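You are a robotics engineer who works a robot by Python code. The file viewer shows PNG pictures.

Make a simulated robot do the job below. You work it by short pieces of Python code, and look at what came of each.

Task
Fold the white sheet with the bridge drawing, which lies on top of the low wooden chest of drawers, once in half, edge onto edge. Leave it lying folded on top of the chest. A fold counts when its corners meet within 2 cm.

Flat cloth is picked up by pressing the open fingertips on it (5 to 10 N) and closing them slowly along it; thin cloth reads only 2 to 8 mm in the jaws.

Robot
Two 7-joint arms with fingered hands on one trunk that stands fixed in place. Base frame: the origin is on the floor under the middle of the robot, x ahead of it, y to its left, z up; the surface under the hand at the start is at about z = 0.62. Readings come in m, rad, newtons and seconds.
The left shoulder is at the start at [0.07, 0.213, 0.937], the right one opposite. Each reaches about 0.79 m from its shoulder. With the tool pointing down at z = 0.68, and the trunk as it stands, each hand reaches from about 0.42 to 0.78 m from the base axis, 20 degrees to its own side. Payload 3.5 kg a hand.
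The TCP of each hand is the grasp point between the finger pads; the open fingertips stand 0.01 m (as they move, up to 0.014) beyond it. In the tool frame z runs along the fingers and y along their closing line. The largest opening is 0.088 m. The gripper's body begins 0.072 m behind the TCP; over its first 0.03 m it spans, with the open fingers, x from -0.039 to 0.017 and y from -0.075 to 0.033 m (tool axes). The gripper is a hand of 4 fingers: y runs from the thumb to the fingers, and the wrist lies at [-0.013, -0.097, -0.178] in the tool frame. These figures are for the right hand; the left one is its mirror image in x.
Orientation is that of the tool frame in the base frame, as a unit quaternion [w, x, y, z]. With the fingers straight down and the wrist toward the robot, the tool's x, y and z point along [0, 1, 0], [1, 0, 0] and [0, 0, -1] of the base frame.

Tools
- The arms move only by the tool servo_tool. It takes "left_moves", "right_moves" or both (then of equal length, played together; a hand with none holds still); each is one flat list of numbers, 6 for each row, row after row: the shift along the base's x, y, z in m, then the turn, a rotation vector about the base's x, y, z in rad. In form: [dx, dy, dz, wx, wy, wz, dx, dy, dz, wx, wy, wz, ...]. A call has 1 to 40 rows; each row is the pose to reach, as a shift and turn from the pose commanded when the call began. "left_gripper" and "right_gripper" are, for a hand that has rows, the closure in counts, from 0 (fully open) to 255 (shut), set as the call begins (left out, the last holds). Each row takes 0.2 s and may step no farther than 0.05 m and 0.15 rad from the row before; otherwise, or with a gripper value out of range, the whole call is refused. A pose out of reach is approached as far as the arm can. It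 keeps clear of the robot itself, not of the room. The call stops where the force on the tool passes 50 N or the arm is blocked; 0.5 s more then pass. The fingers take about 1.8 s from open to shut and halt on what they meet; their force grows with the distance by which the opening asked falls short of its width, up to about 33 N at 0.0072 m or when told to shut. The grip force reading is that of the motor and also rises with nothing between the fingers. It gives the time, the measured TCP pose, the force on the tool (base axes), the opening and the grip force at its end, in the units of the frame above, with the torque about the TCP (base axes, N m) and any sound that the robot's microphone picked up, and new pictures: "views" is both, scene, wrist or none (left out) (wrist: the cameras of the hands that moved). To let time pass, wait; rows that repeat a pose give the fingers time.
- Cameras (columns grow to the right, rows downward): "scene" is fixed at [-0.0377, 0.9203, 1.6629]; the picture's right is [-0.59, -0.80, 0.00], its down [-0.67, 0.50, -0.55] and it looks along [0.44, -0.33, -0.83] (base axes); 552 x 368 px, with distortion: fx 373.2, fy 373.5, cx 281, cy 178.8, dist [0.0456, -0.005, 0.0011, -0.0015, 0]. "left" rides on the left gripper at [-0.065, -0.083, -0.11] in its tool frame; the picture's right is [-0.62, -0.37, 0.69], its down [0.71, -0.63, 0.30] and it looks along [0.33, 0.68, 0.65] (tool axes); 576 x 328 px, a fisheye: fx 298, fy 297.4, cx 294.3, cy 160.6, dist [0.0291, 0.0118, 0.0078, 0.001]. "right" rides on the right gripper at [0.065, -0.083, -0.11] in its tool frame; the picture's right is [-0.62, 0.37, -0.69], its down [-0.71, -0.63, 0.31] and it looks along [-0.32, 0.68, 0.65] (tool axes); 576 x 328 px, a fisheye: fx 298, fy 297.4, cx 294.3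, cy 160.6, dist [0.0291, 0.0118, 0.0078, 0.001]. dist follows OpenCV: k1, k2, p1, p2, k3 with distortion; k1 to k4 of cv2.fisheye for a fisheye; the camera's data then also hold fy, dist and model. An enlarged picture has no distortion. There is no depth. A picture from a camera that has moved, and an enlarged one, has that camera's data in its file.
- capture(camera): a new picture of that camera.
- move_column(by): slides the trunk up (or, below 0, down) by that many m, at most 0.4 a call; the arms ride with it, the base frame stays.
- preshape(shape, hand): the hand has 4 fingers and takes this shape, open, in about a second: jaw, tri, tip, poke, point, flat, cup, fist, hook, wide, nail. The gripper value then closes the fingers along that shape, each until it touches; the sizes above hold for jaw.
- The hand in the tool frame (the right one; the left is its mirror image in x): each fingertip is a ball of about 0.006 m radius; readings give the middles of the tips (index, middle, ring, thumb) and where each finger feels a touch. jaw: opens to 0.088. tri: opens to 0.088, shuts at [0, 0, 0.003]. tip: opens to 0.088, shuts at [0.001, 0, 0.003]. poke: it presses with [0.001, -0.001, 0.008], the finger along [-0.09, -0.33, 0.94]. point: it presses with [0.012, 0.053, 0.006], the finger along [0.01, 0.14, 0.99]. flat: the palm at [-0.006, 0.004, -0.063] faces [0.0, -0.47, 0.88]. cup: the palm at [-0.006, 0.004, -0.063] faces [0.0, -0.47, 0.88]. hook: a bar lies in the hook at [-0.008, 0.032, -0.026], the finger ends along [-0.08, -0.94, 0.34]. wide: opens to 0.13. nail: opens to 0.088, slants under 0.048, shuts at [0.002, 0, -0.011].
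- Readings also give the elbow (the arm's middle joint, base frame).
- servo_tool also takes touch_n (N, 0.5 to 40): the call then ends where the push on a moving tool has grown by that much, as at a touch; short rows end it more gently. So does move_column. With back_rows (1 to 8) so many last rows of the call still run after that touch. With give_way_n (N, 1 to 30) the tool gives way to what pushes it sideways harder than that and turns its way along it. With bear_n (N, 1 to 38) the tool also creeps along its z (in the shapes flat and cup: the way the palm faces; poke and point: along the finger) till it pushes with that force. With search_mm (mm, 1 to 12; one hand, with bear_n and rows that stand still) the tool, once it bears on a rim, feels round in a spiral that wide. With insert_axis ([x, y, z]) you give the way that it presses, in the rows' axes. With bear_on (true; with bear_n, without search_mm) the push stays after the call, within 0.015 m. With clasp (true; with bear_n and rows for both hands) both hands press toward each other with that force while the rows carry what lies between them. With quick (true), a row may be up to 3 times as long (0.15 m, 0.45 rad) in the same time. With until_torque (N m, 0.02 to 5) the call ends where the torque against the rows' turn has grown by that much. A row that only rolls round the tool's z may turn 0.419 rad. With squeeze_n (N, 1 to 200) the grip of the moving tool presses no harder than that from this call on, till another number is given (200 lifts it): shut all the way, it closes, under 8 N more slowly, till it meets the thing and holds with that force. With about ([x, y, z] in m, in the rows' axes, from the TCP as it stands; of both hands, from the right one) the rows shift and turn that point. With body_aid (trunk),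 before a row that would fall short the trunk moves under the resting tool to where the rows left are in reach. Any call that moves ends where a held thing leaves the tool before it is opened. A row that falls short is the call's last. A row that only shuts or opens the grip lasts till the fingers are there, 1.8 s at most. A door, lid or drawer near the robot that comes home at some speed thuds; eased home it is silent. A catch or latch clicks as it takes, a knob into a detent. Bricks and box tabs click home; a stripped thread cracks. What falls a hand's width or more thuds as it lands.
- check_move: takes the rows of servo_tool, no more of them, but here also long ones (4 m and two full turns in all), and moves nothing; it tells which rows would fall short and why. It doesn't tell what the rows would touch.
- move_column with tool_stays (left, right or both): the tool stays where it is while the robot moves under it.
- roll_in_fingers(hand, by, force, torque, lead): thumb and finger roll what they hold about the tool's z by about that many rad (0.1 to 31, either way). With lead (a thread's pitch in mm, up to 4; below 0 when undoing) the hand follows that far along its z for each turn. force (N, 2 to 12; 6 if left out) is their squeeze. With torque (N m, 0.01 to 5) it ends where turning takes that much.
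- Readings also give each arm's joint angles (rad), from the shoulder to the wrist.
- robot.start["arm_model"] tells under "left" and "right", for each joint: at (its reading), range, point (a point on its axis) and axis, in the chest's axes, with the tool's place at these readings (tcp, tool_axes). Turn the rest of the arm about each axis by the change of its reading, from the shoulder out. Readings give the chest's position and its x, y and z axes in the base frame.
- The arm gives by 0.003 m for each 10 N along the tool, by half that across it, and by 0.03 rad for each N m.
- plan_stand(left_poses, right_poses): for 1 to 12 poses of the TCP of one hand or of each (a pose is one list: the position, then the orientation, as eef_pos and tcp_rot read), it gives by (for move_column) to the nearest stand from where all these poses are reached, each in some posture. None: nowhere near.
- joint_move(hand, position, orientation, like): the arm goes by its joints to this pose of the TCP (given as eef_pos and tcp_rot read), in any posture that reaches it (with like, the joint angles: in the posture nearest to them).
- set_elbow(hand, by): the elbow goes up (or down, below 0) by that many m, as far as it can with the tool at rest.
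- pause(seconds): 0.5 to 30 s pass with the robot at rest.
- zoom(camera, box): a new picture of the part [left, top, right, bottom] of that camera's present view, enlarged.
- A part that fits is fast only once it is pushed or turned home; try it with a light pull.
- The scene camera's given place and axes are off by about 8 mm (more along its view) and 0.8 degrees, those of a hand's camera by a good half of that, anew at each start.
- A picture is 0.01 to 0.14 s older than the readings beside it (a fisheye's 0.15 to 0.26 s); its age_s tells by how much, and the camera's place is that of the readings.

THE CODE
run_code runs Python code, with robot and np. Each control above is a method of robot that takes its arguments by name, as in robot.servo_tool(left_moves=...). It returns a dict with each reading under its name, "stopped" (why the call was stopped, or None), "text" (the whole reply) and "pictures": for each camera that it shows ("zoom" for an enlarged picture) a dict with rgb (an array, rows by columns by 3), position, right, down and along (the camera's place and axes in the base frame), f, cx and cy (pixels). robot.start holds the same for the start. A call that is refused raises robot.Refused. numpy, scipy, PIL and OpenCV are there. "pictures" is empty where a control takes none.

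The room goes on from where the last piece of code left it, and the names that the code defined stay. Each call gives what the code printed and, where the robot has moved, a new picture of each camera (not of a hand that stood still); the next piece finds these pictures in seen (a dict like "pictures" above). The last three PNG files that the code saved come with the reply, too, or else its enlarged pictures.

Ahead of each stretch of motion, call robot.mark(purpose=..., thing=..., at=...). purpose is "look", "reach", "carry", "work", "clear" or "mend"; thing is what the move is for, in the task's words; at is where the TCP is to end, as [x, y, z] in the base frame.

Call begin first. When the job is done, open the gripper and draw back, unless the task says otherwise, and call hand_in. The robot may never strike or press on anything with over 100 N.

Request:
begin()

```text
The code runs in /workdir/runs/start0.
time: 0.0
left_eef_pos: [0.3838, 0.41, 0.8075]
left_tcp_rot: [0.001, 0.707, 0.707, 0.0]
left_ft_force: [-0.1, -0.5, 0.0]
left_wrist_torque: [-0.01, 0.04, -0.02]
left_width: 0.0873
left_grasp_force: 0.2
left_shape: jaw
left_fingertips: [[-0.0052, 0.0489, 0.0016], [0.0085, 0.0499, 0.0031], [0.023, 0.0498, -0.0002], [0.0003, -0.0502, 0.0009]]
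left_joint angles: [2.854, 0.166, -0.941, 2.25, -0.639, -0.108, -0.684]
left_elbow: [0.169, 0.2864, 1.2065]
right_eef_pos: [0.4961, 0.0809, 0.845]
right_tcp_rot: [-0.001, 0.707, 0.707, -0.002]
right_ft_force: [0.0, 0.2, 0.1]
right_wrist_torque: [0.02, 0.01, 0.03]
right_width: 0.0877
right_grasp_force: 0.1
right_shape: jaw
right_fingertips: [[0.0048, 0.049, 0.0017], [-0.0092, 0.0503, 0.0032], [-0.0237, 0.0501, 0.0004], [-0.0004, -0.0499, 0.0015]]
right_joint angles: [2.389, -0.166, 1.129, 1.548, 1.103, -0.18, 0.148]
right_elbow: [0.2722, -0.1382, 1.1385]
trunk travel left (down, up): [-0.5, 0.34]
chest position: [0.002, 0.0005, 0.9361]
chest axes: [[1.0, 0.0002, -0.0025], [-0.0002, 1.0, -0.0016], [0.0025, 0.0016, 1.0]]
at 0 s; pictures: scene, right, left
```

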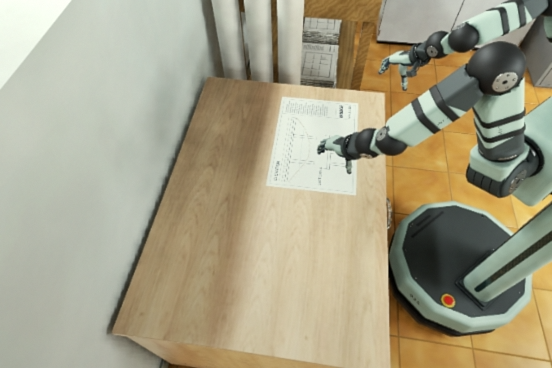

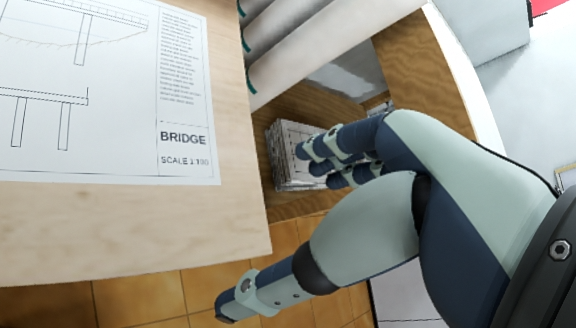

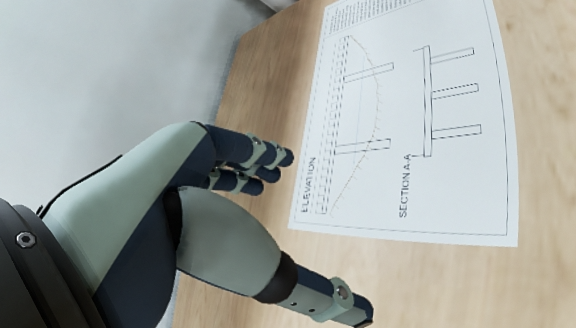

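```python
import numpy as np, cv2
from PIL import Image
print(robot.start.keys())
for k,v in robot.start['pictures'].items():
    print(k,{a:(b if a!='rgb' else b.shape) for a,b in v.items()})
print(robot.start['arm_model'])
z=robot.zoom(camera='scene',box=[240,70,420,220])
print({a:(b if a!='rgb' else b.shape) for a,b in z['pictures']['zoom'].items()})
print(z['text'])
```

```text
dict_keys(['stopped', 'text', 'time', 'left_eef_pos', 'left_tcp_rot', 'left_ft_force', 'left_wrist_torque', 'left_width', 'left_grasp_force', 'left_shape', 'left_fingertips', 'left_joint angles', 'left_elbow', 'right_eef_pos', 'right_tcp_rot', 'right_ft_force', 'right_wrist_torque', 'right_width', 'right_grasp_force', 'right_shape', 'right_fingertips', 'right_joint angles', 'right_elbow', 'trunk travel left (down, up)', 'chest position', 'chest axes', 'pictures', 'arm_model'])
scene {'position': array([-0.0377,  0.9203,  1.6629]), 'right': array([-0.5946, -0.804 ,  0.    ]), 'down': array([-0.6698,  0.4954, -0.5532]), 'along': array([ 0.4447, -0.3289, -0.8331]), 'f': 373.2, 'cx': 281.0, 'cy': 178.8, 'fy': 373.5, 'dist': array([ 0.0456, -0.005 ,  0.0011, -0.0015,  0.    ]), 'model': 'radial', 'age_s': 0.041, 'rgb': (368, 552, 3)}
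right {'position': array([0.4156, 0.1464, 0.956 ]), 'right': array([ 0.3696, -0.6193,  0.6927]), 'down': array([-0.6301, -0.715 , -0.303 ]), 'along': array([ 0.6829, -0.3245, -0.6545]), 'f': 298.0, 'cx': 294.3, 'cy': 160.6, 'fy': 297.4, 'dist': array([0.0291, 0.0118, 0.0078, 0.001 ]), 'model': 'fisheye', 'age_s': 0.254, 'rgb': (328, 576, 3)}
left {'position': array([0.3007, 0.3457, 0.9193]), 'right': array([-0.3688, -0.6209, -0.6918]), 'down': array([-0.6299,  0.7142, -0.3052]), 'along': array([ 0.6836,  0.3231, -0.6545]), 'f': 298.0, 'cx': 294.3, 'cy': 160.6, 'fy': 297.4, 'dist': array([0.0291, 0.0118, 0.0078, 0.001 ]), 'model': 'fisheye', 'age_s': 0.18, 'rgb': (328, 576, 3)}
{'left': {'at': [2.85344, 0.16546, -0.94021, 2.24938, -0.63827, -0.10769, -0.68434], 'range': [[-1.15192, 2.96706], [-0.40143, 2.56563], [-2.56563, 2.56563], [0.03491, 2.51327], [-1.46608, 1.46608], [-2.00713, 2.00713], [-3.00197, 3.00197]], 'point': [[0.0676, 0.1439, 0.0006], [0.0676, 0.2114, 0.0007], [0.0923, 0.2258, 0.0845], [0.165, 0.2826, 0.2716], [0.2333, 0.4155, 0.1054], [0.2816, 0.4206, 0.0519], [0.3149, 0.4207, 0.0081]], 'axis': [[0.0, -1.0, -0.0016], [-0.9595, -0.0005, 0.2818], [-0.278, -0.1631, -0.9466], [-0.8023, 0.5814, 0.1354], [0.548, 0.6274, 0.5533], [0.5033, -0.7756, 0.381], [-0.6054, -0.0019, 0.7959]], 'slides': [False, False, False, False, False, False, False], 'tcp': [0.3792, 0.4084, -0.1256], 'tool_axes': [[-0.0001, 1.0, 0.0022], [1.0, 0.0001, 0.0045], [0.0045, 0.0022, -1.0]]}, 'right': {'at': [2.38936, -0.16668, 1.12853, 1.54776, 1.1027, -0.17907, 0.14853], 'range': [[-1.15192, 2.96706], [-0.40143, 2.56563], [-2.56563, 2.56563], [0.03491, 2.51327], [-1.46608, 1.46608], [-2.00713, 2.00713], [-3.00197, 3.00197]], 'point': [[0.0676, -0.1469, 0.0001], [0.0676, -0.2144, 0.0], [0.1271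, -0.1998, 0.0639], [0.2721, -0.14, 0.2015], [0.3415, 0.0626, 0.1377], [0.3947, 0.0647, 0.0888], [0.428, 0.0648, 0.045]], 'axis': [[0.0, -1.0, -0.0016], [0.7319, 0.0011, -0.6815], [0.672, 0.1647, 0.722], [-0.7098, 0.4211, 0.5646], [-0.667, -0.1441, -0.731], [0.1182, -0.9892, 0.0872], [0.6051, 0.0021, -0.7961]], 'slides': [False, False, False, False, False, False, False], 'tcp': [0.4923, 0.0777, -0.0886], 'tool_axes': [[-0.0004, 1.0, 0.0023], [1.0, 0.0004, 0.0041], [0.0041, 0.0023, -1.0]]}}
{'position': array([-0.0377,  0.9203,  1.6629]), 'right': array([-0.5946, -0.804 ,  0.    ]), 'down': array([-0.6698,  0.4954, -0.5532]), 'along': array([ 0.4447, -0.3289, -0.8331]), 'f': 929.8, 'cx': 154.5, 'cy': 269.9, 'age_s': 0.041, 'rgb': (372, 552, 3)}
2.49 times; it has an f, cx and cy of its own
at 0 s; pictures: 002_zoom.png
```

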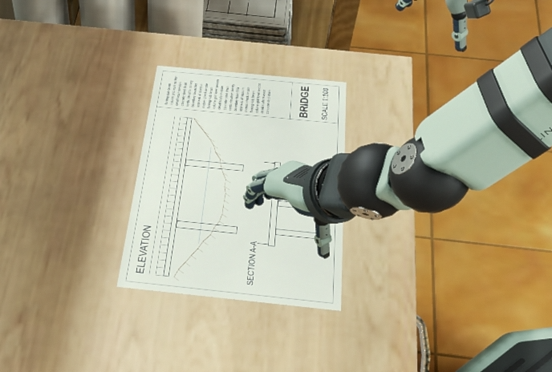

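```python
def ray(c,u,v):
    m=c.get('model')
    if m=='fisheye':
        K=np.array([[c['f'],0,c['cx']],[0,c['fy'],c['cy']],[0,0,1.]])
        p=cv2.fisheye.undistortPoints(np.array([[[u,v]]],float),K,np.array(c['dist']))[0,0]
    elif m=='radial':
        K=np.array([[c['f'],0,c['cx']],[0,c['fy'],c['cy']],[0,0,1.]])
        p=cv2.undistortPoints(np.array([[[u,v]]],float),K,np.array(c['dist']))[0,0]
    else:
        p=np.array([(u-c['cx'])/c['f'],(v-c['cy'])/c['f']])
    d=p[0]*np.array(c['right'])+p[1]*np.array(c['down'])+np.array(c['along'])
    return np.array(c['position']),d/np.linalg.norm(d)
def hit(c,u,v,z=0.62):
    o,d=ray(c,u,v); return o+d*(z-o[2])/d[2]
def tri(*obs):
    A=np.zeros((3,3));b=np.zeros(3)
    for c,u,v in obs:
        o,d=ray(c,u,v);M=np.eye(3)-np.outer(d,d);A+=M;b+=M@o
    p=np.linalg.solve(A,b)
    return p,[round(float(np.linalg.norm(np.cross(p-ray(c,u,v)[0],ray(c,u,v)[1]))),4) for c,u,v in obs]
def proj(c,P):
    q=np.array(P,float)-c['position'];x=np.array([q@c['right'],q@c['down'],q@c['along']])
    m=c.get('model')
    if m is None: return np.array([c['cx']+c['f']*x[0]/x[2],c['cy']+c['f']*x[1]/x[2]])
    K=np.array([[c['f'],0,c['cx']],[0,c['fy'],c['cy']],[0,0,1.]])
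    if m=='fisheye': return cv2.fisheye.projectPoints(x.reshape(1,1,3),np.zeros(3),np.zeros(3),K,np.array(c['dist']))[0].ravel()
    return cv2.projectPoints(x.reshape(1,3),np.zeros(3),np.zeros(3),K,np.array(c['dist']))[0].ravel()
np.set_printoptions(precision=4,suppress=True)
Z0=z['pictures']['zoom'];S0=robot.start['pictures']
for n,(u,v) in dict(farR=(157,66),nearR=(347,82),nearL=(341,311),farL=(117,286)).items(): print(n,hit(Z0,u,v))
print('table',hit(Z0,411,57),hit(Z0,417,370),[hit(S0['scene'],*p) for p in [(208,77),(112,333),(385,93),(390,367)]])
print('left',[hit(S0['left'],*p) for p in [(288,229),(518,247)]])
print('right',[hit(S0['right'],*p) for p in [(221,185),(206,17),(272,253)]])
print(tri((Z0,117,286),(S0['left'],288,229)))
print(tri((Z0,341,311),(S0['left'],518,247)))
print(tri((Z0,347,82),(S0['right'],221,185)))
print(tri((Z0,157,66),(S0['right'],206,17)))
for k in ['left','right']:
    Image.fromarray(S0[k]['rgb']).resize((1728,984),Image.LANCZOS).save(f'{k}0.png')
Image.fromarray(S0['scene']['rgb']).resize((1656,1104),Image.LANCZOS).save('scene0.png')
```

```text
farR [0.8267 0.2761 0.62  ]
nearR [0.623  0.0593 0.62  ]
nearL [0.3221 0.3508 0.62  ]
farL [0.528 0.564 0.62 ]
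table [ 0.6031 -0.0602  0.62  ] [0.2015 0.3332 0.62  ] [array([1.0954, 0.4516, 0.62  ]), array([0.3939, 1.1462, 0.62  ]), array([ 0.6013, -0.062 ,  0.62  ]), array([-0.0934,  0.6238,  0.62  ])]
left [array([0.5298, 0.5576, 0.62  ]), array([0.3245, 0.346 , 0.62  ])]
right [array([0.627 , 0.0563, 0.62  ]), array([0.8351, 0.2684, 0.62  ]), array([ 0.6044, -0.0647,  0.62  ])]
(array([0.5327, 0.5615, 0.6141]), [0.0013, 0.0013])
(array([0.3251, 0.346 , 0.6112]), [0.0, 0.0])
(array([0.6273, 0.0556, 0.6163]), [0.0017, 0.0017])
(array([0.8355, 0.2703, 0.615 ]), [0.0038, 0.0038])
at 0 s; pictures: left0.png, right0.png, scene0.png
```

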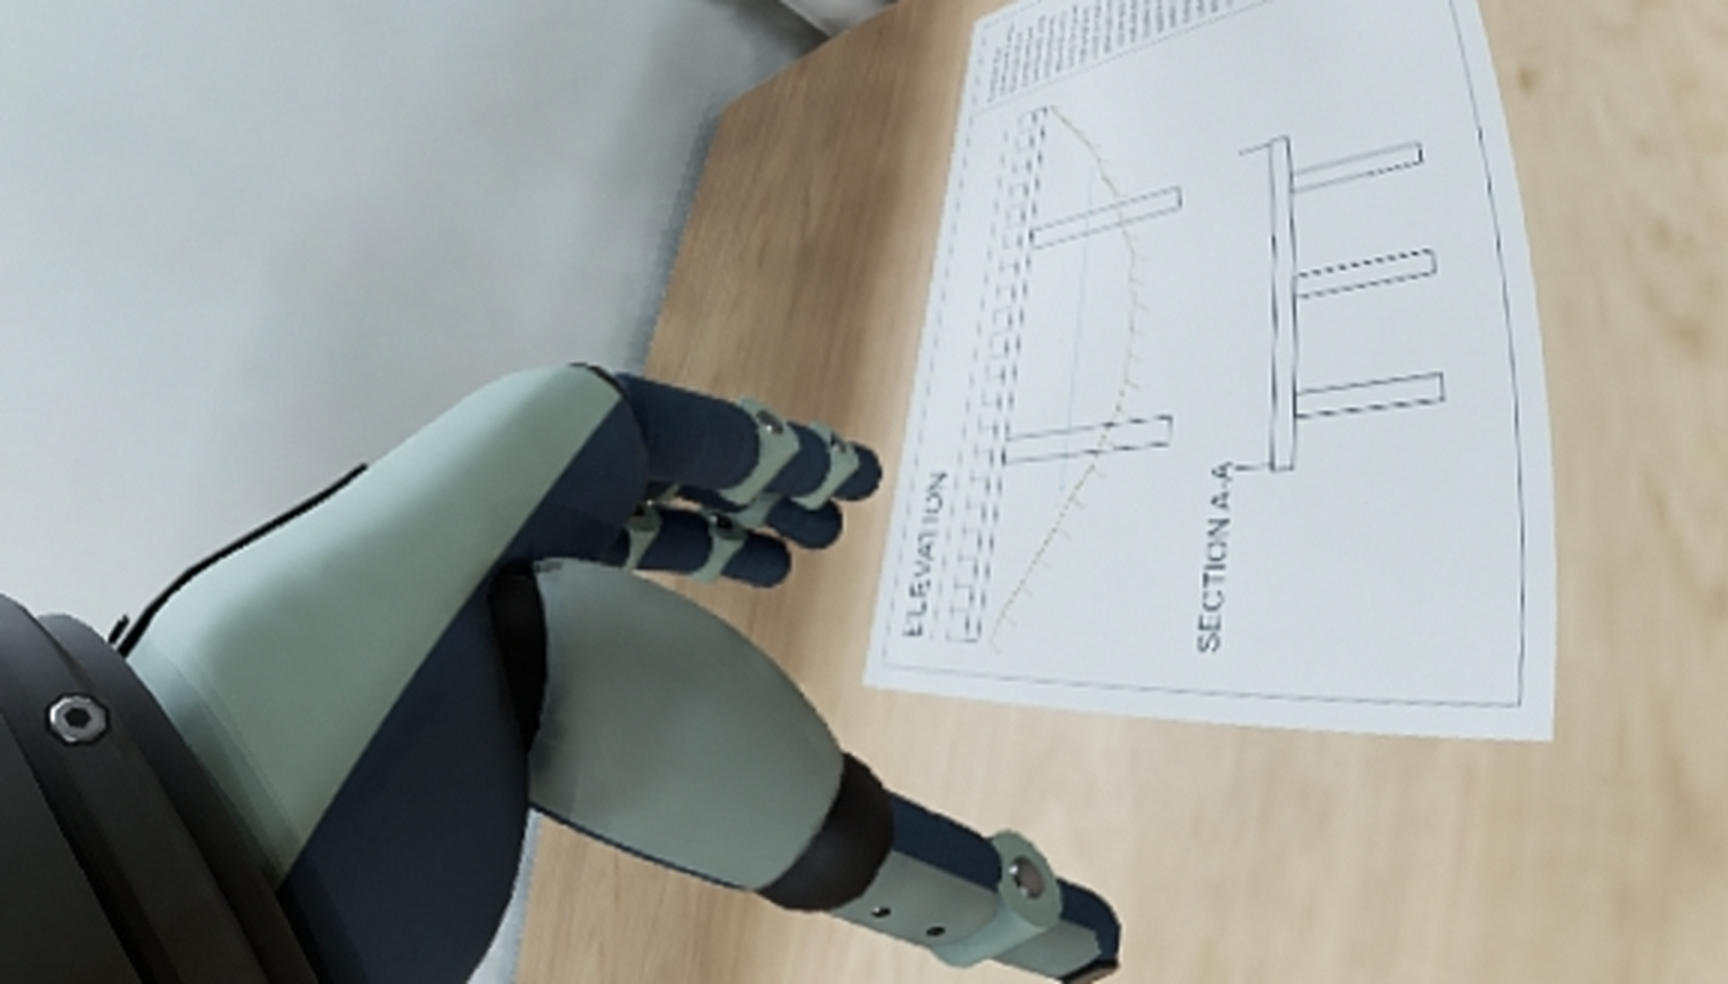

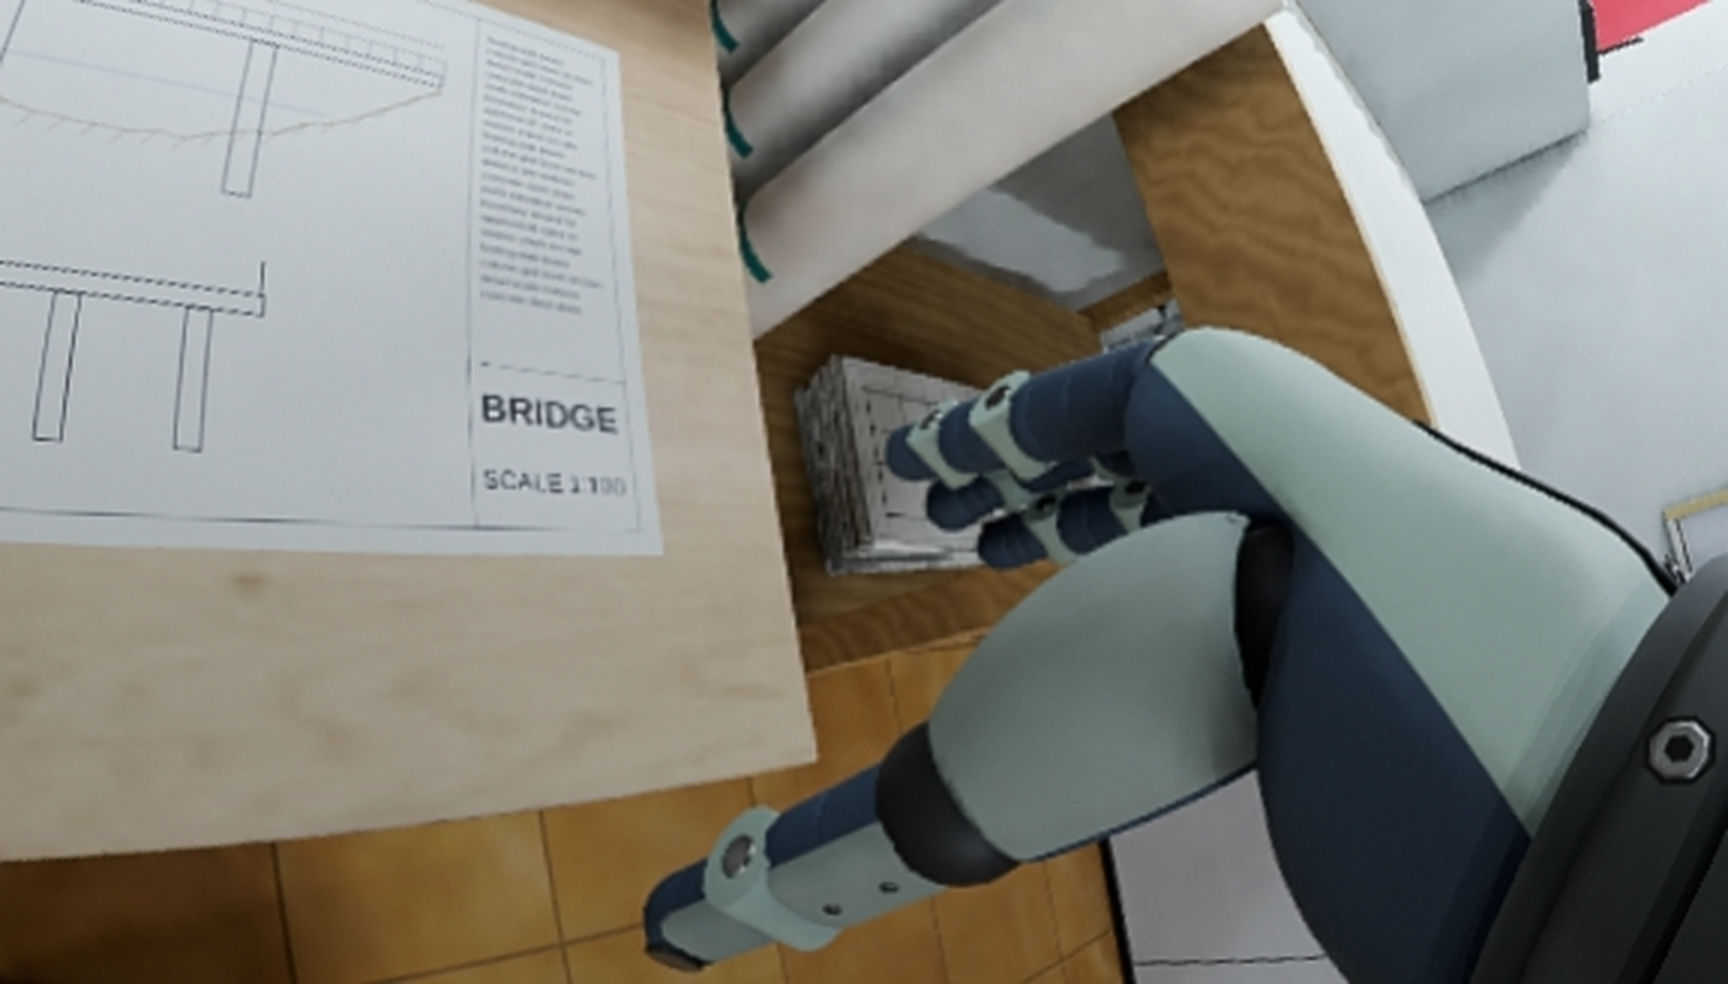

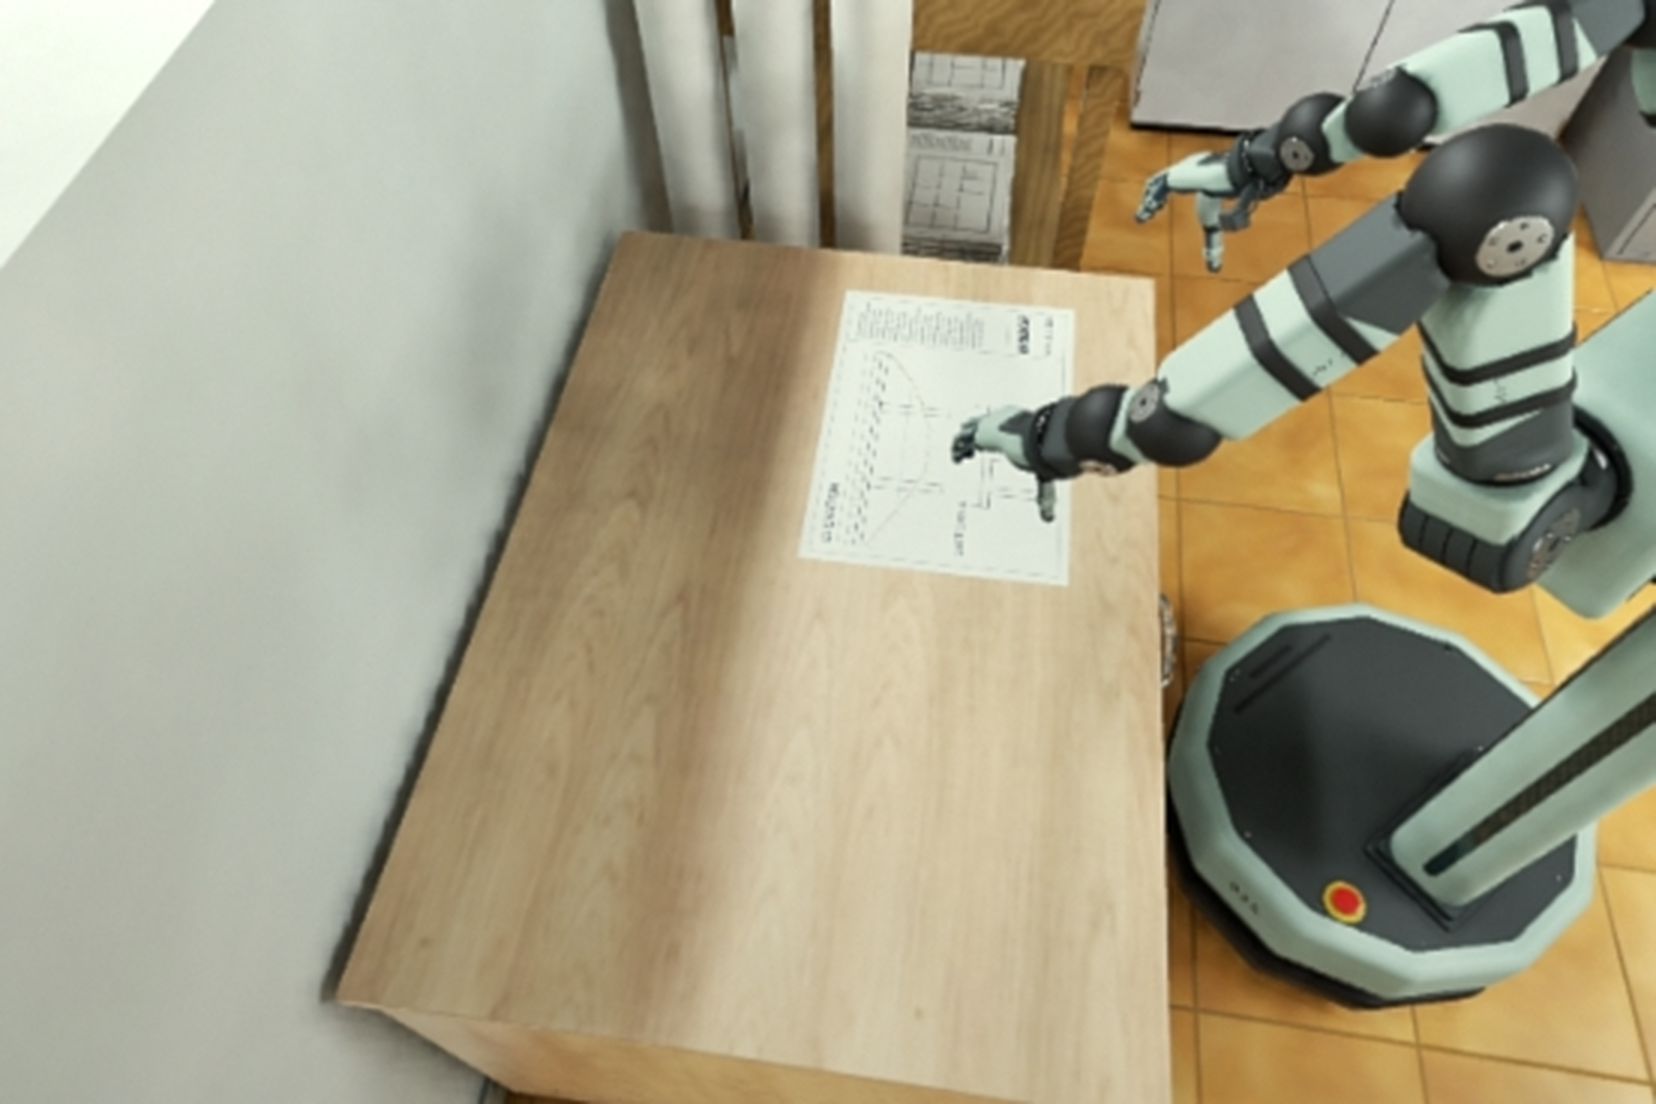

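```python
from scipy.spatial.transform import Rotation as Rot
za=robot.zoom(camera='left',box=[260,195,356,250])['pictures']['zoom']
zb=robot.zoom(camera='left',box=[460,210,556,265])['pictures']['zoom']
zc=robot.zoom(camera='right',box=[180,155,276,210])['pictures']['zoom']
```

```text
at 0 s; pictures: 003_zoom.png, 004_zoom.png, 005_zoom.png
```

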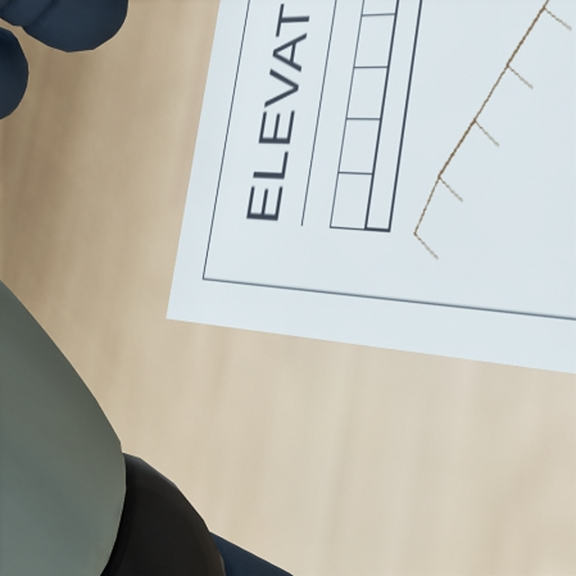

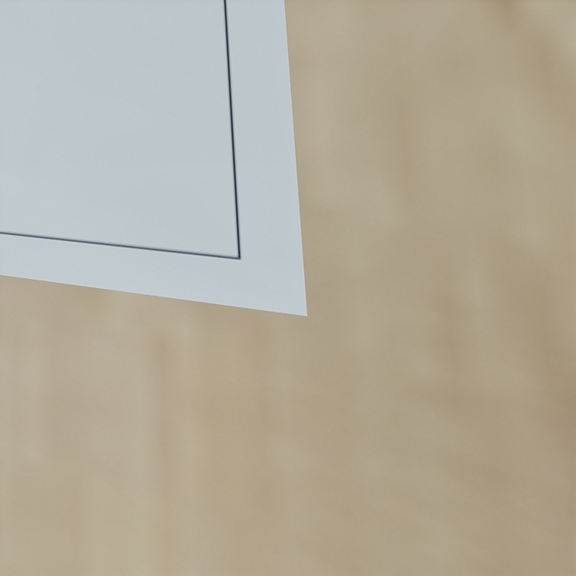

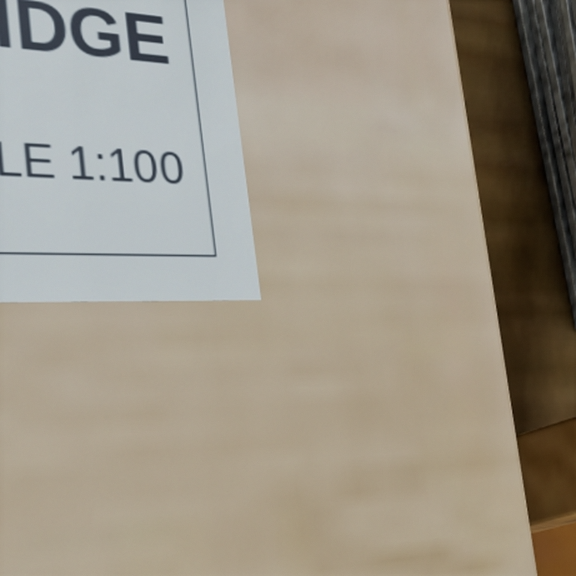

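```python
for zz in (0.615,0.618,0.62):
    fl=hit(za,166,319,zz);nl=hit(zb,307,316,zz);nr=hit(zc,261,300,zz)
    print(zz,fl,nl,nr,np.linalg.norm(fl-nl),np.linalg.norm(nr-nl))
ZT=0.617
FL=hit(za,166,319,ZT);NL=hit(zb,307,316,ZT);NR=hit(zc,261,300,ZT)
V=(FL-NL)/np.linalg.norm(FL-NL);U=np.array([V[1],-V[0],0]);W=np.array([0,0,1.])
print(U,V,(NR-NL)/np.linalg.norm(NR-NL))
O=np.array([NL[0],NL[1],0.])
def P(a,b,z): return O+a*U+b*V+z*W
def ab(p): p=np.array(p);return np.array([(p-O)@U,(p-O)@V,p[2]])
def q2R(q): return Rot.from_quat([q[1],q[2],q[3],q[0]])
def R2q(R): x=R.as_quat();return [float(x[3]),float(x[0]),float(x[1]),float(x[2])]
def Rdown(ydir,tilt=0.,roll=0.):
    # tool y along ydir; tilt>0 leans the fingers' direction toward +ydir
    y=np.array(ydir,float);y/=np.linalg.norm(y);zt=-W;x=np.cross(y,zt)
    R=Rot.from_matrix(np.c_[x,y,zt])
    return Rot.from_rotvec(y*np.radians(roll))*Rot.from_rotvec(-x*np.radians(tilt))*R
print(Rdown(U,30).as_matrix())
def pose(p,R): return [float(x) for x in p]+R2q(R)
def stand(l=None,r=None):
    kw={}
    if l: kw['left_poses']=l
    if r: kw['right_poses']=r
    try: return robot.plan_stand(**kw)['text']
    except Exception as e: return 'ERR '+str(e)
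for a,zz,t in [(0.02,0.625,0),(0.02,0.625,20),(0.1,0.76,0),(0.21,0.80,-20),(0.40,0.64,0),(0.40,0.64,-30),(0.40,0.64,-45),(0.40,0.64,-60)]:
    print(a,zz,t,stand([pose(P(a,0.148,zz),Rdown(U,t))]))
for a,b in [(0.40,0.02),(0.3,0.02),(0.40,0.1),(0.40,0.15),(0.21,0.02),(0.21,0.15)]:
    for t in (0,30):
        print('R',a,b,t,stand(None,[pose(P(a,b,0.625),Rdown(V,t))]))
```

```text
0.615 [0.5343 0.5613 0.615 ] [0.3254 0.3466 0.615 ] [0.6302 0.0541 0.615 ] 0.2995654409753435 0.4224451363584689
0.618 [0.532  0.5592 0.618 ] [0.3252 0.3466 0.618 ] [0.6284 0.0549 0.618 ] 0.29661211753490296 0.42069061643778977
0.62 [0.5305 0.5578 0.62  ] [0.325  0.3466 0.62  ] [0.6271 0.0554 0.62  ] 0.294643235241276 0.41952133349978027
[ 0.7168 -0.6973  0.    ] [0.6973 0.7168 0.    ] [ 0.7209 -0.693   0.    ]
[[ 0.6973  0.6208  0.3584]
 [ 0.7168 -0.6038 -0.3486]
 [-0.      0.5    -0.866 ]]
0.02 0.625 0 by: 0.0
0.02 0.625 20 by: 0.0
0.1 0.76 0 by: 0.0
0.21 0.8 -20 by: 0.0
0.4 0.64 0 by: None
0.4 0.64 -30 by: None
0.4 0.64 -45 by: None
0.4 0.64 -60 by: None
R 0.4 0.02 0 by: -0.1
R 0.4 0.02 30 by: -0.2
R 0.3 0.02 0 by: -0.1
R 0.3 0.02 30 by: -0.1
R 0.4 0.1 0 by: None
R 0.4 0.1 30 by: -0.2
R 0.4 0.15 0 by: None
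R 0.4 0.15 30 by: None
R 0.21 0.02 0 by: -0.1
R 0.21 0.02 30 by: 0.0
R 0.21 0.15 0 by: None
R 0.21 0.15 30 by: None
at 0 s; pictures: scene
```

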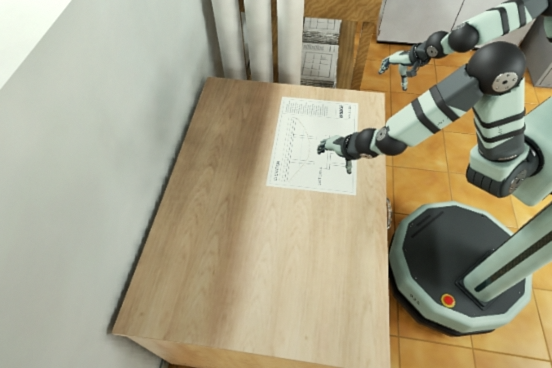

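```python
from scipy.optimize import least_squares
AM=robot.start['arm_model']
CH0=np.array(robot.start['chest position']);CHA=np.array(robot.start['chest axes']).T
def fk(h,q,dz=0.,pts=False):
    m=AM[h];R=np.eye(3);t=np.zeros(3);J=[]
    for i in range(7):
        ax=np.array(m['axis'][i]);ax=ax/np.linalg.norm(ax);p=np.array(m['point'][i])
        J.append(R@p+t)
        Ri=cv2.Rodrigues(ax*(q[i]-m['at'][i]))[0]
        t=t+R@(p-Ri@p);R=R@Ri
    p=R@np.array(m['tcp'])+t;Rt=R@np.array(m['tool_axes']).T
    c=CH0+[0,0,dz]
    if pts: return [CHA@j+c for j in J]
    return CHA@p+c,CHA@Rt
Q0={h:np.array(robot.start[h+'_joint angles']) for h in('left','right')}
for h in Q0: print(fk(h,Q0[h])); print(np.array(fk(h,Q0[h],pts=True)))
def ik(h,p,R,q0=None,dz=0.,mg=0.03):
    q0=Q0[h] if q0 is None else q0
    rg=np.array(AM[h]['range']);lo=rg[:,0]+mg;hi=rg[:,1]-mg
    Rm=R.as_matrix()
    def f(q):
        pp,RR=fk(h,q,dz)
        return np.r_[(pp-p),0.2*cv2.Rodrigues(RR@Rm.T)[0].ravel(),0.0005*(q-q0)]
    s=least_squares(f,np.clip(q0,lo+1e-4,hi-1e-4),bounds=(lo,hi),max_nfev=60)
    return s.x,np.linalg.norm(s.fun[:3]),np.linalg.norm(s.fun[3:6])/0.2
for h in Q0:
    J=fk(h,Q0[h],pts=True);print([np.linalg.norm(J[i+1]-J[i]) for i in range(6)])
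for dz in (0,-0.1,-0.2):
  for a in (0.02,0.2,0.3,0.35,0.4):
    out=[]
    for t in (45,30,15,0,-20,-40):
        q,e,er=ik('left',P(a,0.148,0.63),Rdown(U,t),dz=dz)
        out.append(f'{t}:{e*1000:.0f}/{np.degrees(er):.0f}')
    print(dz,a,out)
```

```text
(array([0.3806, 0.4086, 0.8089]), array([[-0.001 ,  1.    ,  0.0023],
       [ 1.    ,  0.001 , -0.001 ],
       [-0.001 ,  0.0023, -1.    ]]))
[[0.0696 0.1444 0.9363]
 [0.0696 0.2119 0.9363]
 [0.0944 0.2265 1.02  ]
 [0.1674 0.2837 1.2069]
 [0.2352 0.4163 1.0402]
 [0.2834 0.4213 0.9866]
 [0.3166 0.4213 0.9427]]
(array([0.4938, 0.078 , 0.846 ]), array([[-0.0007,  1.    ,  0.0002],
       [ 1.    ,  0.0007,  0.0007],
       [ 0.0007,  0.0002, -1.    ]]))
[[ 0.0696 -0.1464  0.9363]
 [ 0.0696 -0.2139  0.9363]
 [ 0.1293 -0.1992  1.    ]
 [ 0.2747 -0.1393  1.1371]
 [ 0.3439  0.0632  1.0729]
 [ 0.3969  0.0653  1.0238]
 [ 0.4301  0.0653  0.9799]]
[np.float64(0.06750016177455075), np.float64(0.0885435441037518), np.float64(0.20861045296600078), np.float64(0.22349529313890387), np.float64(0.07225780600422478), np.float64(0.055021477244107025)]
[np.float64(0.06750016177452131), np.float64(0.08852506553026111), np.float64(0.20865086199692895), np.float64(0.22345884478656491), np.float64(0.07229037434144975), np.float64(0.05502147750281465)]
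0 0.02 ['45:0/0', '30:0/0', '15:0/0', '0:0/0', '-20:0/0', '-40:0/0']
0 0.2 ['45:0/0', '30:0/0', '15:0/0', '0:0/0', '-20:0/0', '-40:0/0']
0 0.3 ['45:0/0', '30:0/0', '15:0/0', '0:0/0', '-20:0/0', '-40:14/4']
0 0.35 ['45:0/0', '30:0/0', '15:0/0', '0:0/0', '-20:8/2', '-40:32/9']
0 0.4 ['45:0/0', '30:0/0', '15:0/0', '0:5/1', '-20:26/7', '-40:51/15']
-0.1 0.02 ['45:0/0', '30:0/0', '15:0/0', '0:0/0', '-20:0/0', '-40:0/0']
-0.1 0.2 ['45:0/0', '30:0/0', '15:0/0', '0:0/0', '-20:0/0', '-40:0/0']
-0.1 0.3 ['45:0/0', '30:0/0', '15:0/0', '0:0/0', '-20:0/0', '-40:10/3']
-0.1 0.35 ['45:0/0', '30:0/0', '15:0/0', '0:0/0', '-20:3/1', '-40:28/8']
-0.1 0.4 ['45:0/0', '30:0/0', '15:0/0', '0:0/0', '-20:20/6', '-40:46/13']
-0.2 0.02 ['45:0/0', '30:0/0', '15:0/0', '0:0/0', '-20:0/0', '-40:0/0']
-0.2 0.2 ['45:0/0', '30:0/0', '15:0/0', '0:0/0', '-20:0/0', '-40:0/0']
-0.2 0.3 ['45:0/0', '30:0/0', '15:0/0', '0:0/0', '-20:0/0', '-40:14/4']
-0.2 0.35 ['45:0/0', '30:0/0', '15:0/0', '0:0/0', '-20:6/2', '-40:32/9']
-0.2 0.4 ['45:0/0', '30:0/0', '15:0/0', '0:0/0', '-20:24/7', '-40:50/14']
at 0 s; pictures: none, as the robot has not moved
```

```python
ZT=0.618
FL=hit(za,166,319,ZT);NL=hit(zb,307,316,ZT);NR=hit(zc,261,300,ZT)
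U=(NR-NL)/np.linalg.norm(NR-NL);V0=(FL-NL)/np.linalg.norm(FL-NL)
U=U+np.array([V0[1],-V0[0],0]);U/=np.linalg.norm(U);V=np.array([-U[1],U[0],0]);O=np.array([NL[0],NL[1],0.])
print(ab(FL),ab(NL),ab(NR),ab(hit(S0['right'],206,17,ZT)),ab(hit(Z0,157,66,ZT)))
print(Rdown(U,0,15).as_matrix()[:,2]@V)
for dz in (0,-0.03,-0.06,-0.1):
    out=[]
    for r in (-20,-10,0,10,20):
        q,e,er=ik('left',P(0.38,0.148,0.625),Rdown(U,0,r),dz=dz)
        out.append(f'{r}:{e*1000:.0f}/{np.degrees(er):.0f} el{q[3]:.2f} w{q[5]:.2f}')
    print(dz,out)
CUR={h:[np.array(robot.start[h+'_eef_pos']),q2R(robot.start[h+'_tcp_rot'])] for h in ('left','right')}
def rel(h,p,R):
    return list(np.array(p)-CUR[h][0])+list((R*CUR[h][1].inv()).as_rotvec())
for a in (0.37,0.385,0.395):
  for r in (0,8,15):
    c=robot.check_move(left_moves=[float(x) for x in rel('left',P(a,0.148,0.70),Rdown(U,0,r))+rel('left',P(a,0.148,0.622),Rdown(U,0,r))])
    print(a,r,c['text'])
```

```text
[0.0008 0.2966 0.618 ] [0.    0.    0.618] [0.4207 0.0012 0.618 ] [0.4221 0.3006 0.618 ] [0.4116 0.2983 0.618 ]
0.2588190451025207
0 ['-20:24/7 el0.20 w-1.03', '-10:11/3 el0.20 w-0.96', '0:0/0 el0.35 w-0.78', '10:0/0 el0.68 w-0.33', '20:0/0 el0.93 w-0.05']
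-0.03 ['-20:20/6 el0.20 w-1.08', '-10:8/2 el0.20 w-1.02', '0:0/0 el0.47 w-0.74', '10:0/0 el0.75 w-0.34', '20:0/0 el0.99 w-0.07']
-0.06 ['-20:17/5 el0.20 w-1.13', '-10:5/1 el0.20 w-1.07', '0:0/0 el0.54 w-0.73', '10:0/0 el0.81 w-0.36', '20:0/0 el1.05 w-0.15']
-0.1 ['-20:15/4 el0.20 w-1.19', '-10:3/1 el0.20 w-1.13', '0:0/0 el0.60 w-0.76', '10:0/0 el0.85 w-0.41', '20:0/0 el1.08 w-0.20']
0.37 0 every row is in reach
left fingertips at the last pose, as now bent (base frame): [[0.724, 0.158, 0.621], [0.735, 0.168, 0.62], [0.745, 0.178, 0.623], [0.657, 0.231, 0.622]]
0.37 8 every row is in reach
left fingertips at the last pose, as now bent (base frame): [[0.725, 0.158, 0.621], [0.735, 0.168, 0.621], [0.744, 0.177, 0.626], [0.657, 0.231, 0.622]]
0.37 15 every row is in reach
left fingertips at the last pose, as now bent (base frame): [[0.725, 0.159, 0.62], [0.735, 0.168, 0.623], [0.744, 0.177, 0.629], [0.657, 0.231, 0.622]]
0.385 0 every row is in reach
left fingertips at the last pose, as now bent (base frame): [[0.735, 0.148, 0.621], [0.746, 0.157, 0.62], [0.755, 0.167, 0.623], [0.667, 0.22, 0.622]]
0.385 8 every row is in reach
left fingertips at the last pose, as now bent (base frame): [[0.735, 0.148, 0.621], [0.746, 0.157, 0.621], [0.755, 0.167, 0.626], [0.668, 0.22, 0.622]]
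0.385 15 every row is in reach
left fingertips at the last pose, as now bent (base frame): [[0.736, 0.148, 0.62], [0.746, 0.158, 0.623], [0.755, 0.167, 0.629], [0.668, 0.22, 0.622]]
0.395 0 left hand would fall short: row 2 (row 2: the arm is stretched; short by 0.019 m and 0.0 rad; the last pose is in reach with the trunk moved by -0.05 m; with body_aid the robot looks for a place from which the rows are in reach)
left fingertips at the last pose, as now bent (base frame): [[0.742, 0.141, 0.621], [0.753, 0.15, 0.62], [0.763, 0.16, 0.623], [0.675, 0.213, 0.622]]
0.395 8 every row is in reach
left fingertips at the last pose, as now bent (base frame): [[0.743, 0.141, 0.621], [0.753, 0.15, 0.621], [0.762, 0.16, 0.626], [0.675, 0.213, 0.622]]
0.395 15 every row is in reach
left fingertips at the last pose, as now bent (base frame): [[0.743, 0.141, 0.62], [0.753, 0.151, 0.623], [0.762, 0.16, 0.629], [0.675, 0.213, 0.622]]
at 0 s; pictures: scene
```

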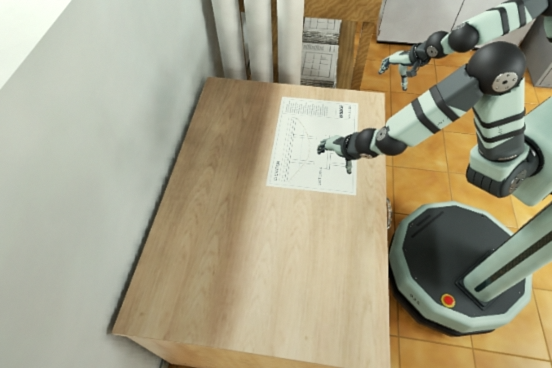

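```python
from scipy.spatial.transform import Slerp
from scipy.interpolate import CubicSpline, PchipInterpolator
LAST={}
def rows_for(h,wps,n=None,step=0.035,rstep=0.10,ease=True):
    ps=[CUR[h][0]]+[np.array(w[0],float) for w in wps];Rs=[CUR[h][1]]+[w[1] for w in wps]
    d=[max(np.linalg.norm(ps[i+1]-ps[i])/step,(Rs[i+1]*Rs[i].inv()).magnitude()/rstep,1e-3) for i in range(len(wps))]
    s=np.r_[0,np.cumsum(d)]
    if n is None: n=max(1,int(np.ceil(s[-1]*(1.25 if ease else 1))))
    t=np.arange(1,n+1)/n
    if ease: t=0.5*t+0.5*(3*t**2-2*t**3)
    t=np.clip(t*s[-1],0,s[-1])
    f=PchipInterpolator(s,np.array(ps)) if len(ps)>2 else (lambda x: ps[0]+(ps[1]-ps[0])*x/s[-1])
    sl=Slerp(s,Rot.concatenate(Rs))
    return [(np.array(f(x)),sl(x)) for x in t]
def flat(h,rows): return [float(x) for p,R in rows for x in rel(h,p,R)]
def show(r,hs=('left','right')):
    print('t',r['time'],'stopped:',r['stopped'])
    for h in hs:
        if h+'_eef_pos' in r:
            print(h,'ab',ab(r[h+'_eef_pos']),'F',r[h+'_ft_force'],'w',r[h+'_width'],'g',r[h+'_grasp_force'],'q',r[h+'_joint angles'])
def go(left=None,right=None,verbose=False,**kw):
    a=dict(kw)
    if left is not None: a['left_moves']=flat('left',left)
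    if right is not None: a['right_moves']=flat('right',right)
    r=robot.servo_tool(**a)
    for h,rows in (('left',left),('right',right)):
        if rows is None: continue
        if r['stopped'] or 'bear_n' in kw or np.linalg.norm(np.array(r[h+'_eef_pos'])-rows[-1][0])>0.006:
            CUR[h]=[np.array(r[h+'_eef_pos']),rows[-1][1] if (q2R(r[h+'_tcp_rot'])*rows[-1][1].inv()).magnitude()<0.03 else q2R(r[h+'_tcp_rot'])]
        else: CUR[h]=[rows[-1][0],rows[-1][1]]
    LAST.update(r)
    if verbose: print(r['text'])
    else: show(r,[h for h,x in (('left',left),('right',right)) if x is not None])
    return r
RP=Rdown(U,0,6)
tgt=P(0.381,0.148,0.655)
rows=rows_for('left',[(P(0.25,0.135,0.74),Slerp([0,1],Rot.concatenate([CUR['left'][1],RP]))(0.75)),(tgt,RP)])
print(len(rows),robot.check_move(left_moves=flat('left',rows))['text'])
robot.mark(purpose='reach',thing='right edge of the white sheet with the bridge drawing',at=[float(x) for x in P(0.381,0.148,0.627)])
r=go(left=rows,left_gripper=96,verbose=True)
```

```text
16 every row is in reach
left fingertips at the last pose, as now bent (base frame): [[0.732, 0.151, 0.654], [0.743, 0.16, 0.654], [0.752, 0.17, 0.659], [0.665, 0.223, 0.655]]
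time: 3.9
left_eef_pos: [0.703, 0.189, 0.6545]
left_tcp_rot: [-0.021, 0.919, 0.391, 0.047]
left_ft_force: [-0.1, -0.2, -0.7]
left_wrist_torque: [0.02, -0.01, -0.01]
left_width: 0.055
left_grasp_force: 0.1
left_shape: jaw
left_fingertips: [[-0.0045, 0.0334, 0.003], [0.0094, 0.0329, 0.0034], [0.0221, 0.0339, 0.0001], [-0.0003, -0.0341, 0.0027]]
left_joint angles: [1.702, 0.089, -0.195, 0.62, -0.646, -0.426, -0.394]
left_elbow: [0.3664, 0.245, 0.9464]
right_eef_pos: [0.4958, 0.0804, 0.8451]
right_tcp_rot: [-0.001, 0.707, 0.707, -0.002]
right_ft_force: [0.1, -0.4, 0.5]
right_wrist_torque: [-0.05, 0.02, 0.0]
right_width: 0.0877
right_grasp_force: 0.1
right_shape: jaw
right_fingertips: [[0.0048, 0.049, 0.0017], [-0.0092, 0.0503, 0.0032], [-0.0237, 0.0501, 0.0004], [-0.0004, -0.0499, 0.0015]]
right_joint angles: [2.391, -0.168, 1.131, 1.552, 1.105, -0.178, 0.152]
right_elbow: [0.2751, -0.1389, 1.1388]
left joints allow a turn about the tool's z of: [0.175, -0.349]
trunk travel left (down, up): [-0.5, 0.34]
chest position: [0.0029, 0.0007, 0.9376]
chest axes: [[1.0, 0.0, -0.0037], [0.0, 1.0, -0.001], [0.0037, 0.001, 1.0]]
at 4 s; pictures: scene, left
```

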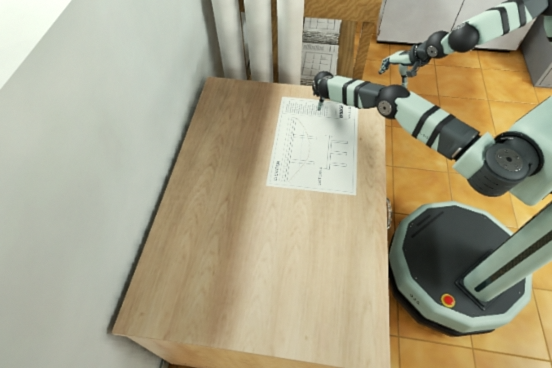

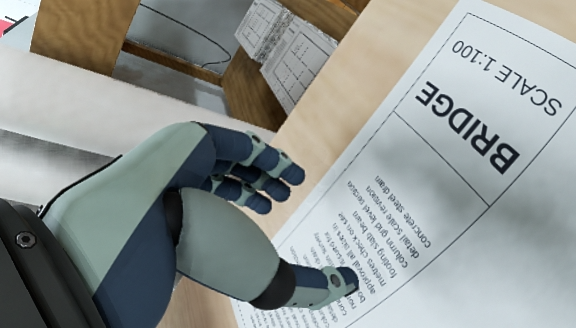

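```python
c=seen['left']
for p in [(455,5),(400,78),(350,142),(300,207),(240,295)]: print(p,ab(hit(c,*p,ZT)))
def overlay(c,pts,name,sc=3):
    im=cv2.resize(c['rgb'],None,fx=sc,fy=sc,interpolation=cv2.INTER_CUBIC)
    for p in pts:
        x=(proj(c,p)+0.5)*sc-0.5
        if np.all(np.abs(x)<1e4): cv2.circle(im,(int(round(x[0])),int(round(x[1]))),3,(255,0,0),-1)
    Image.fromarray(im).save(name)
def tips(r,h): return [np.array(r[h+'_eef_pos'])+q2R(r[h+'_tcp_rot']).apply(t) for t in r[h+'_fingertips']]
overlay(c,[P(0.42,b,ZT) for b in np.arange(0,0.3,0.02)]+tips(r,'left'),'o.png')
rc=robot.capture(camera='right')['pictures']['right']
overlay(rc,[P(0.42,b,ZT) for b in np.arange(0,0.3,0.02)]+tips(r,'left'),'o2.png')
```

```text
(455, 5) [0.4192 0.0113 0.618 ]
(400, 78) [0.4192 0.0681 0.618 ]
(350, 142) [0.4192 0.119  0.618 ]
(300, 207) [0.4173 0.1778 0.618 ]
(240, 295) [0.4042 0.2804 0.618 ]
at 4 s; pictures: o.png, o2.png
```

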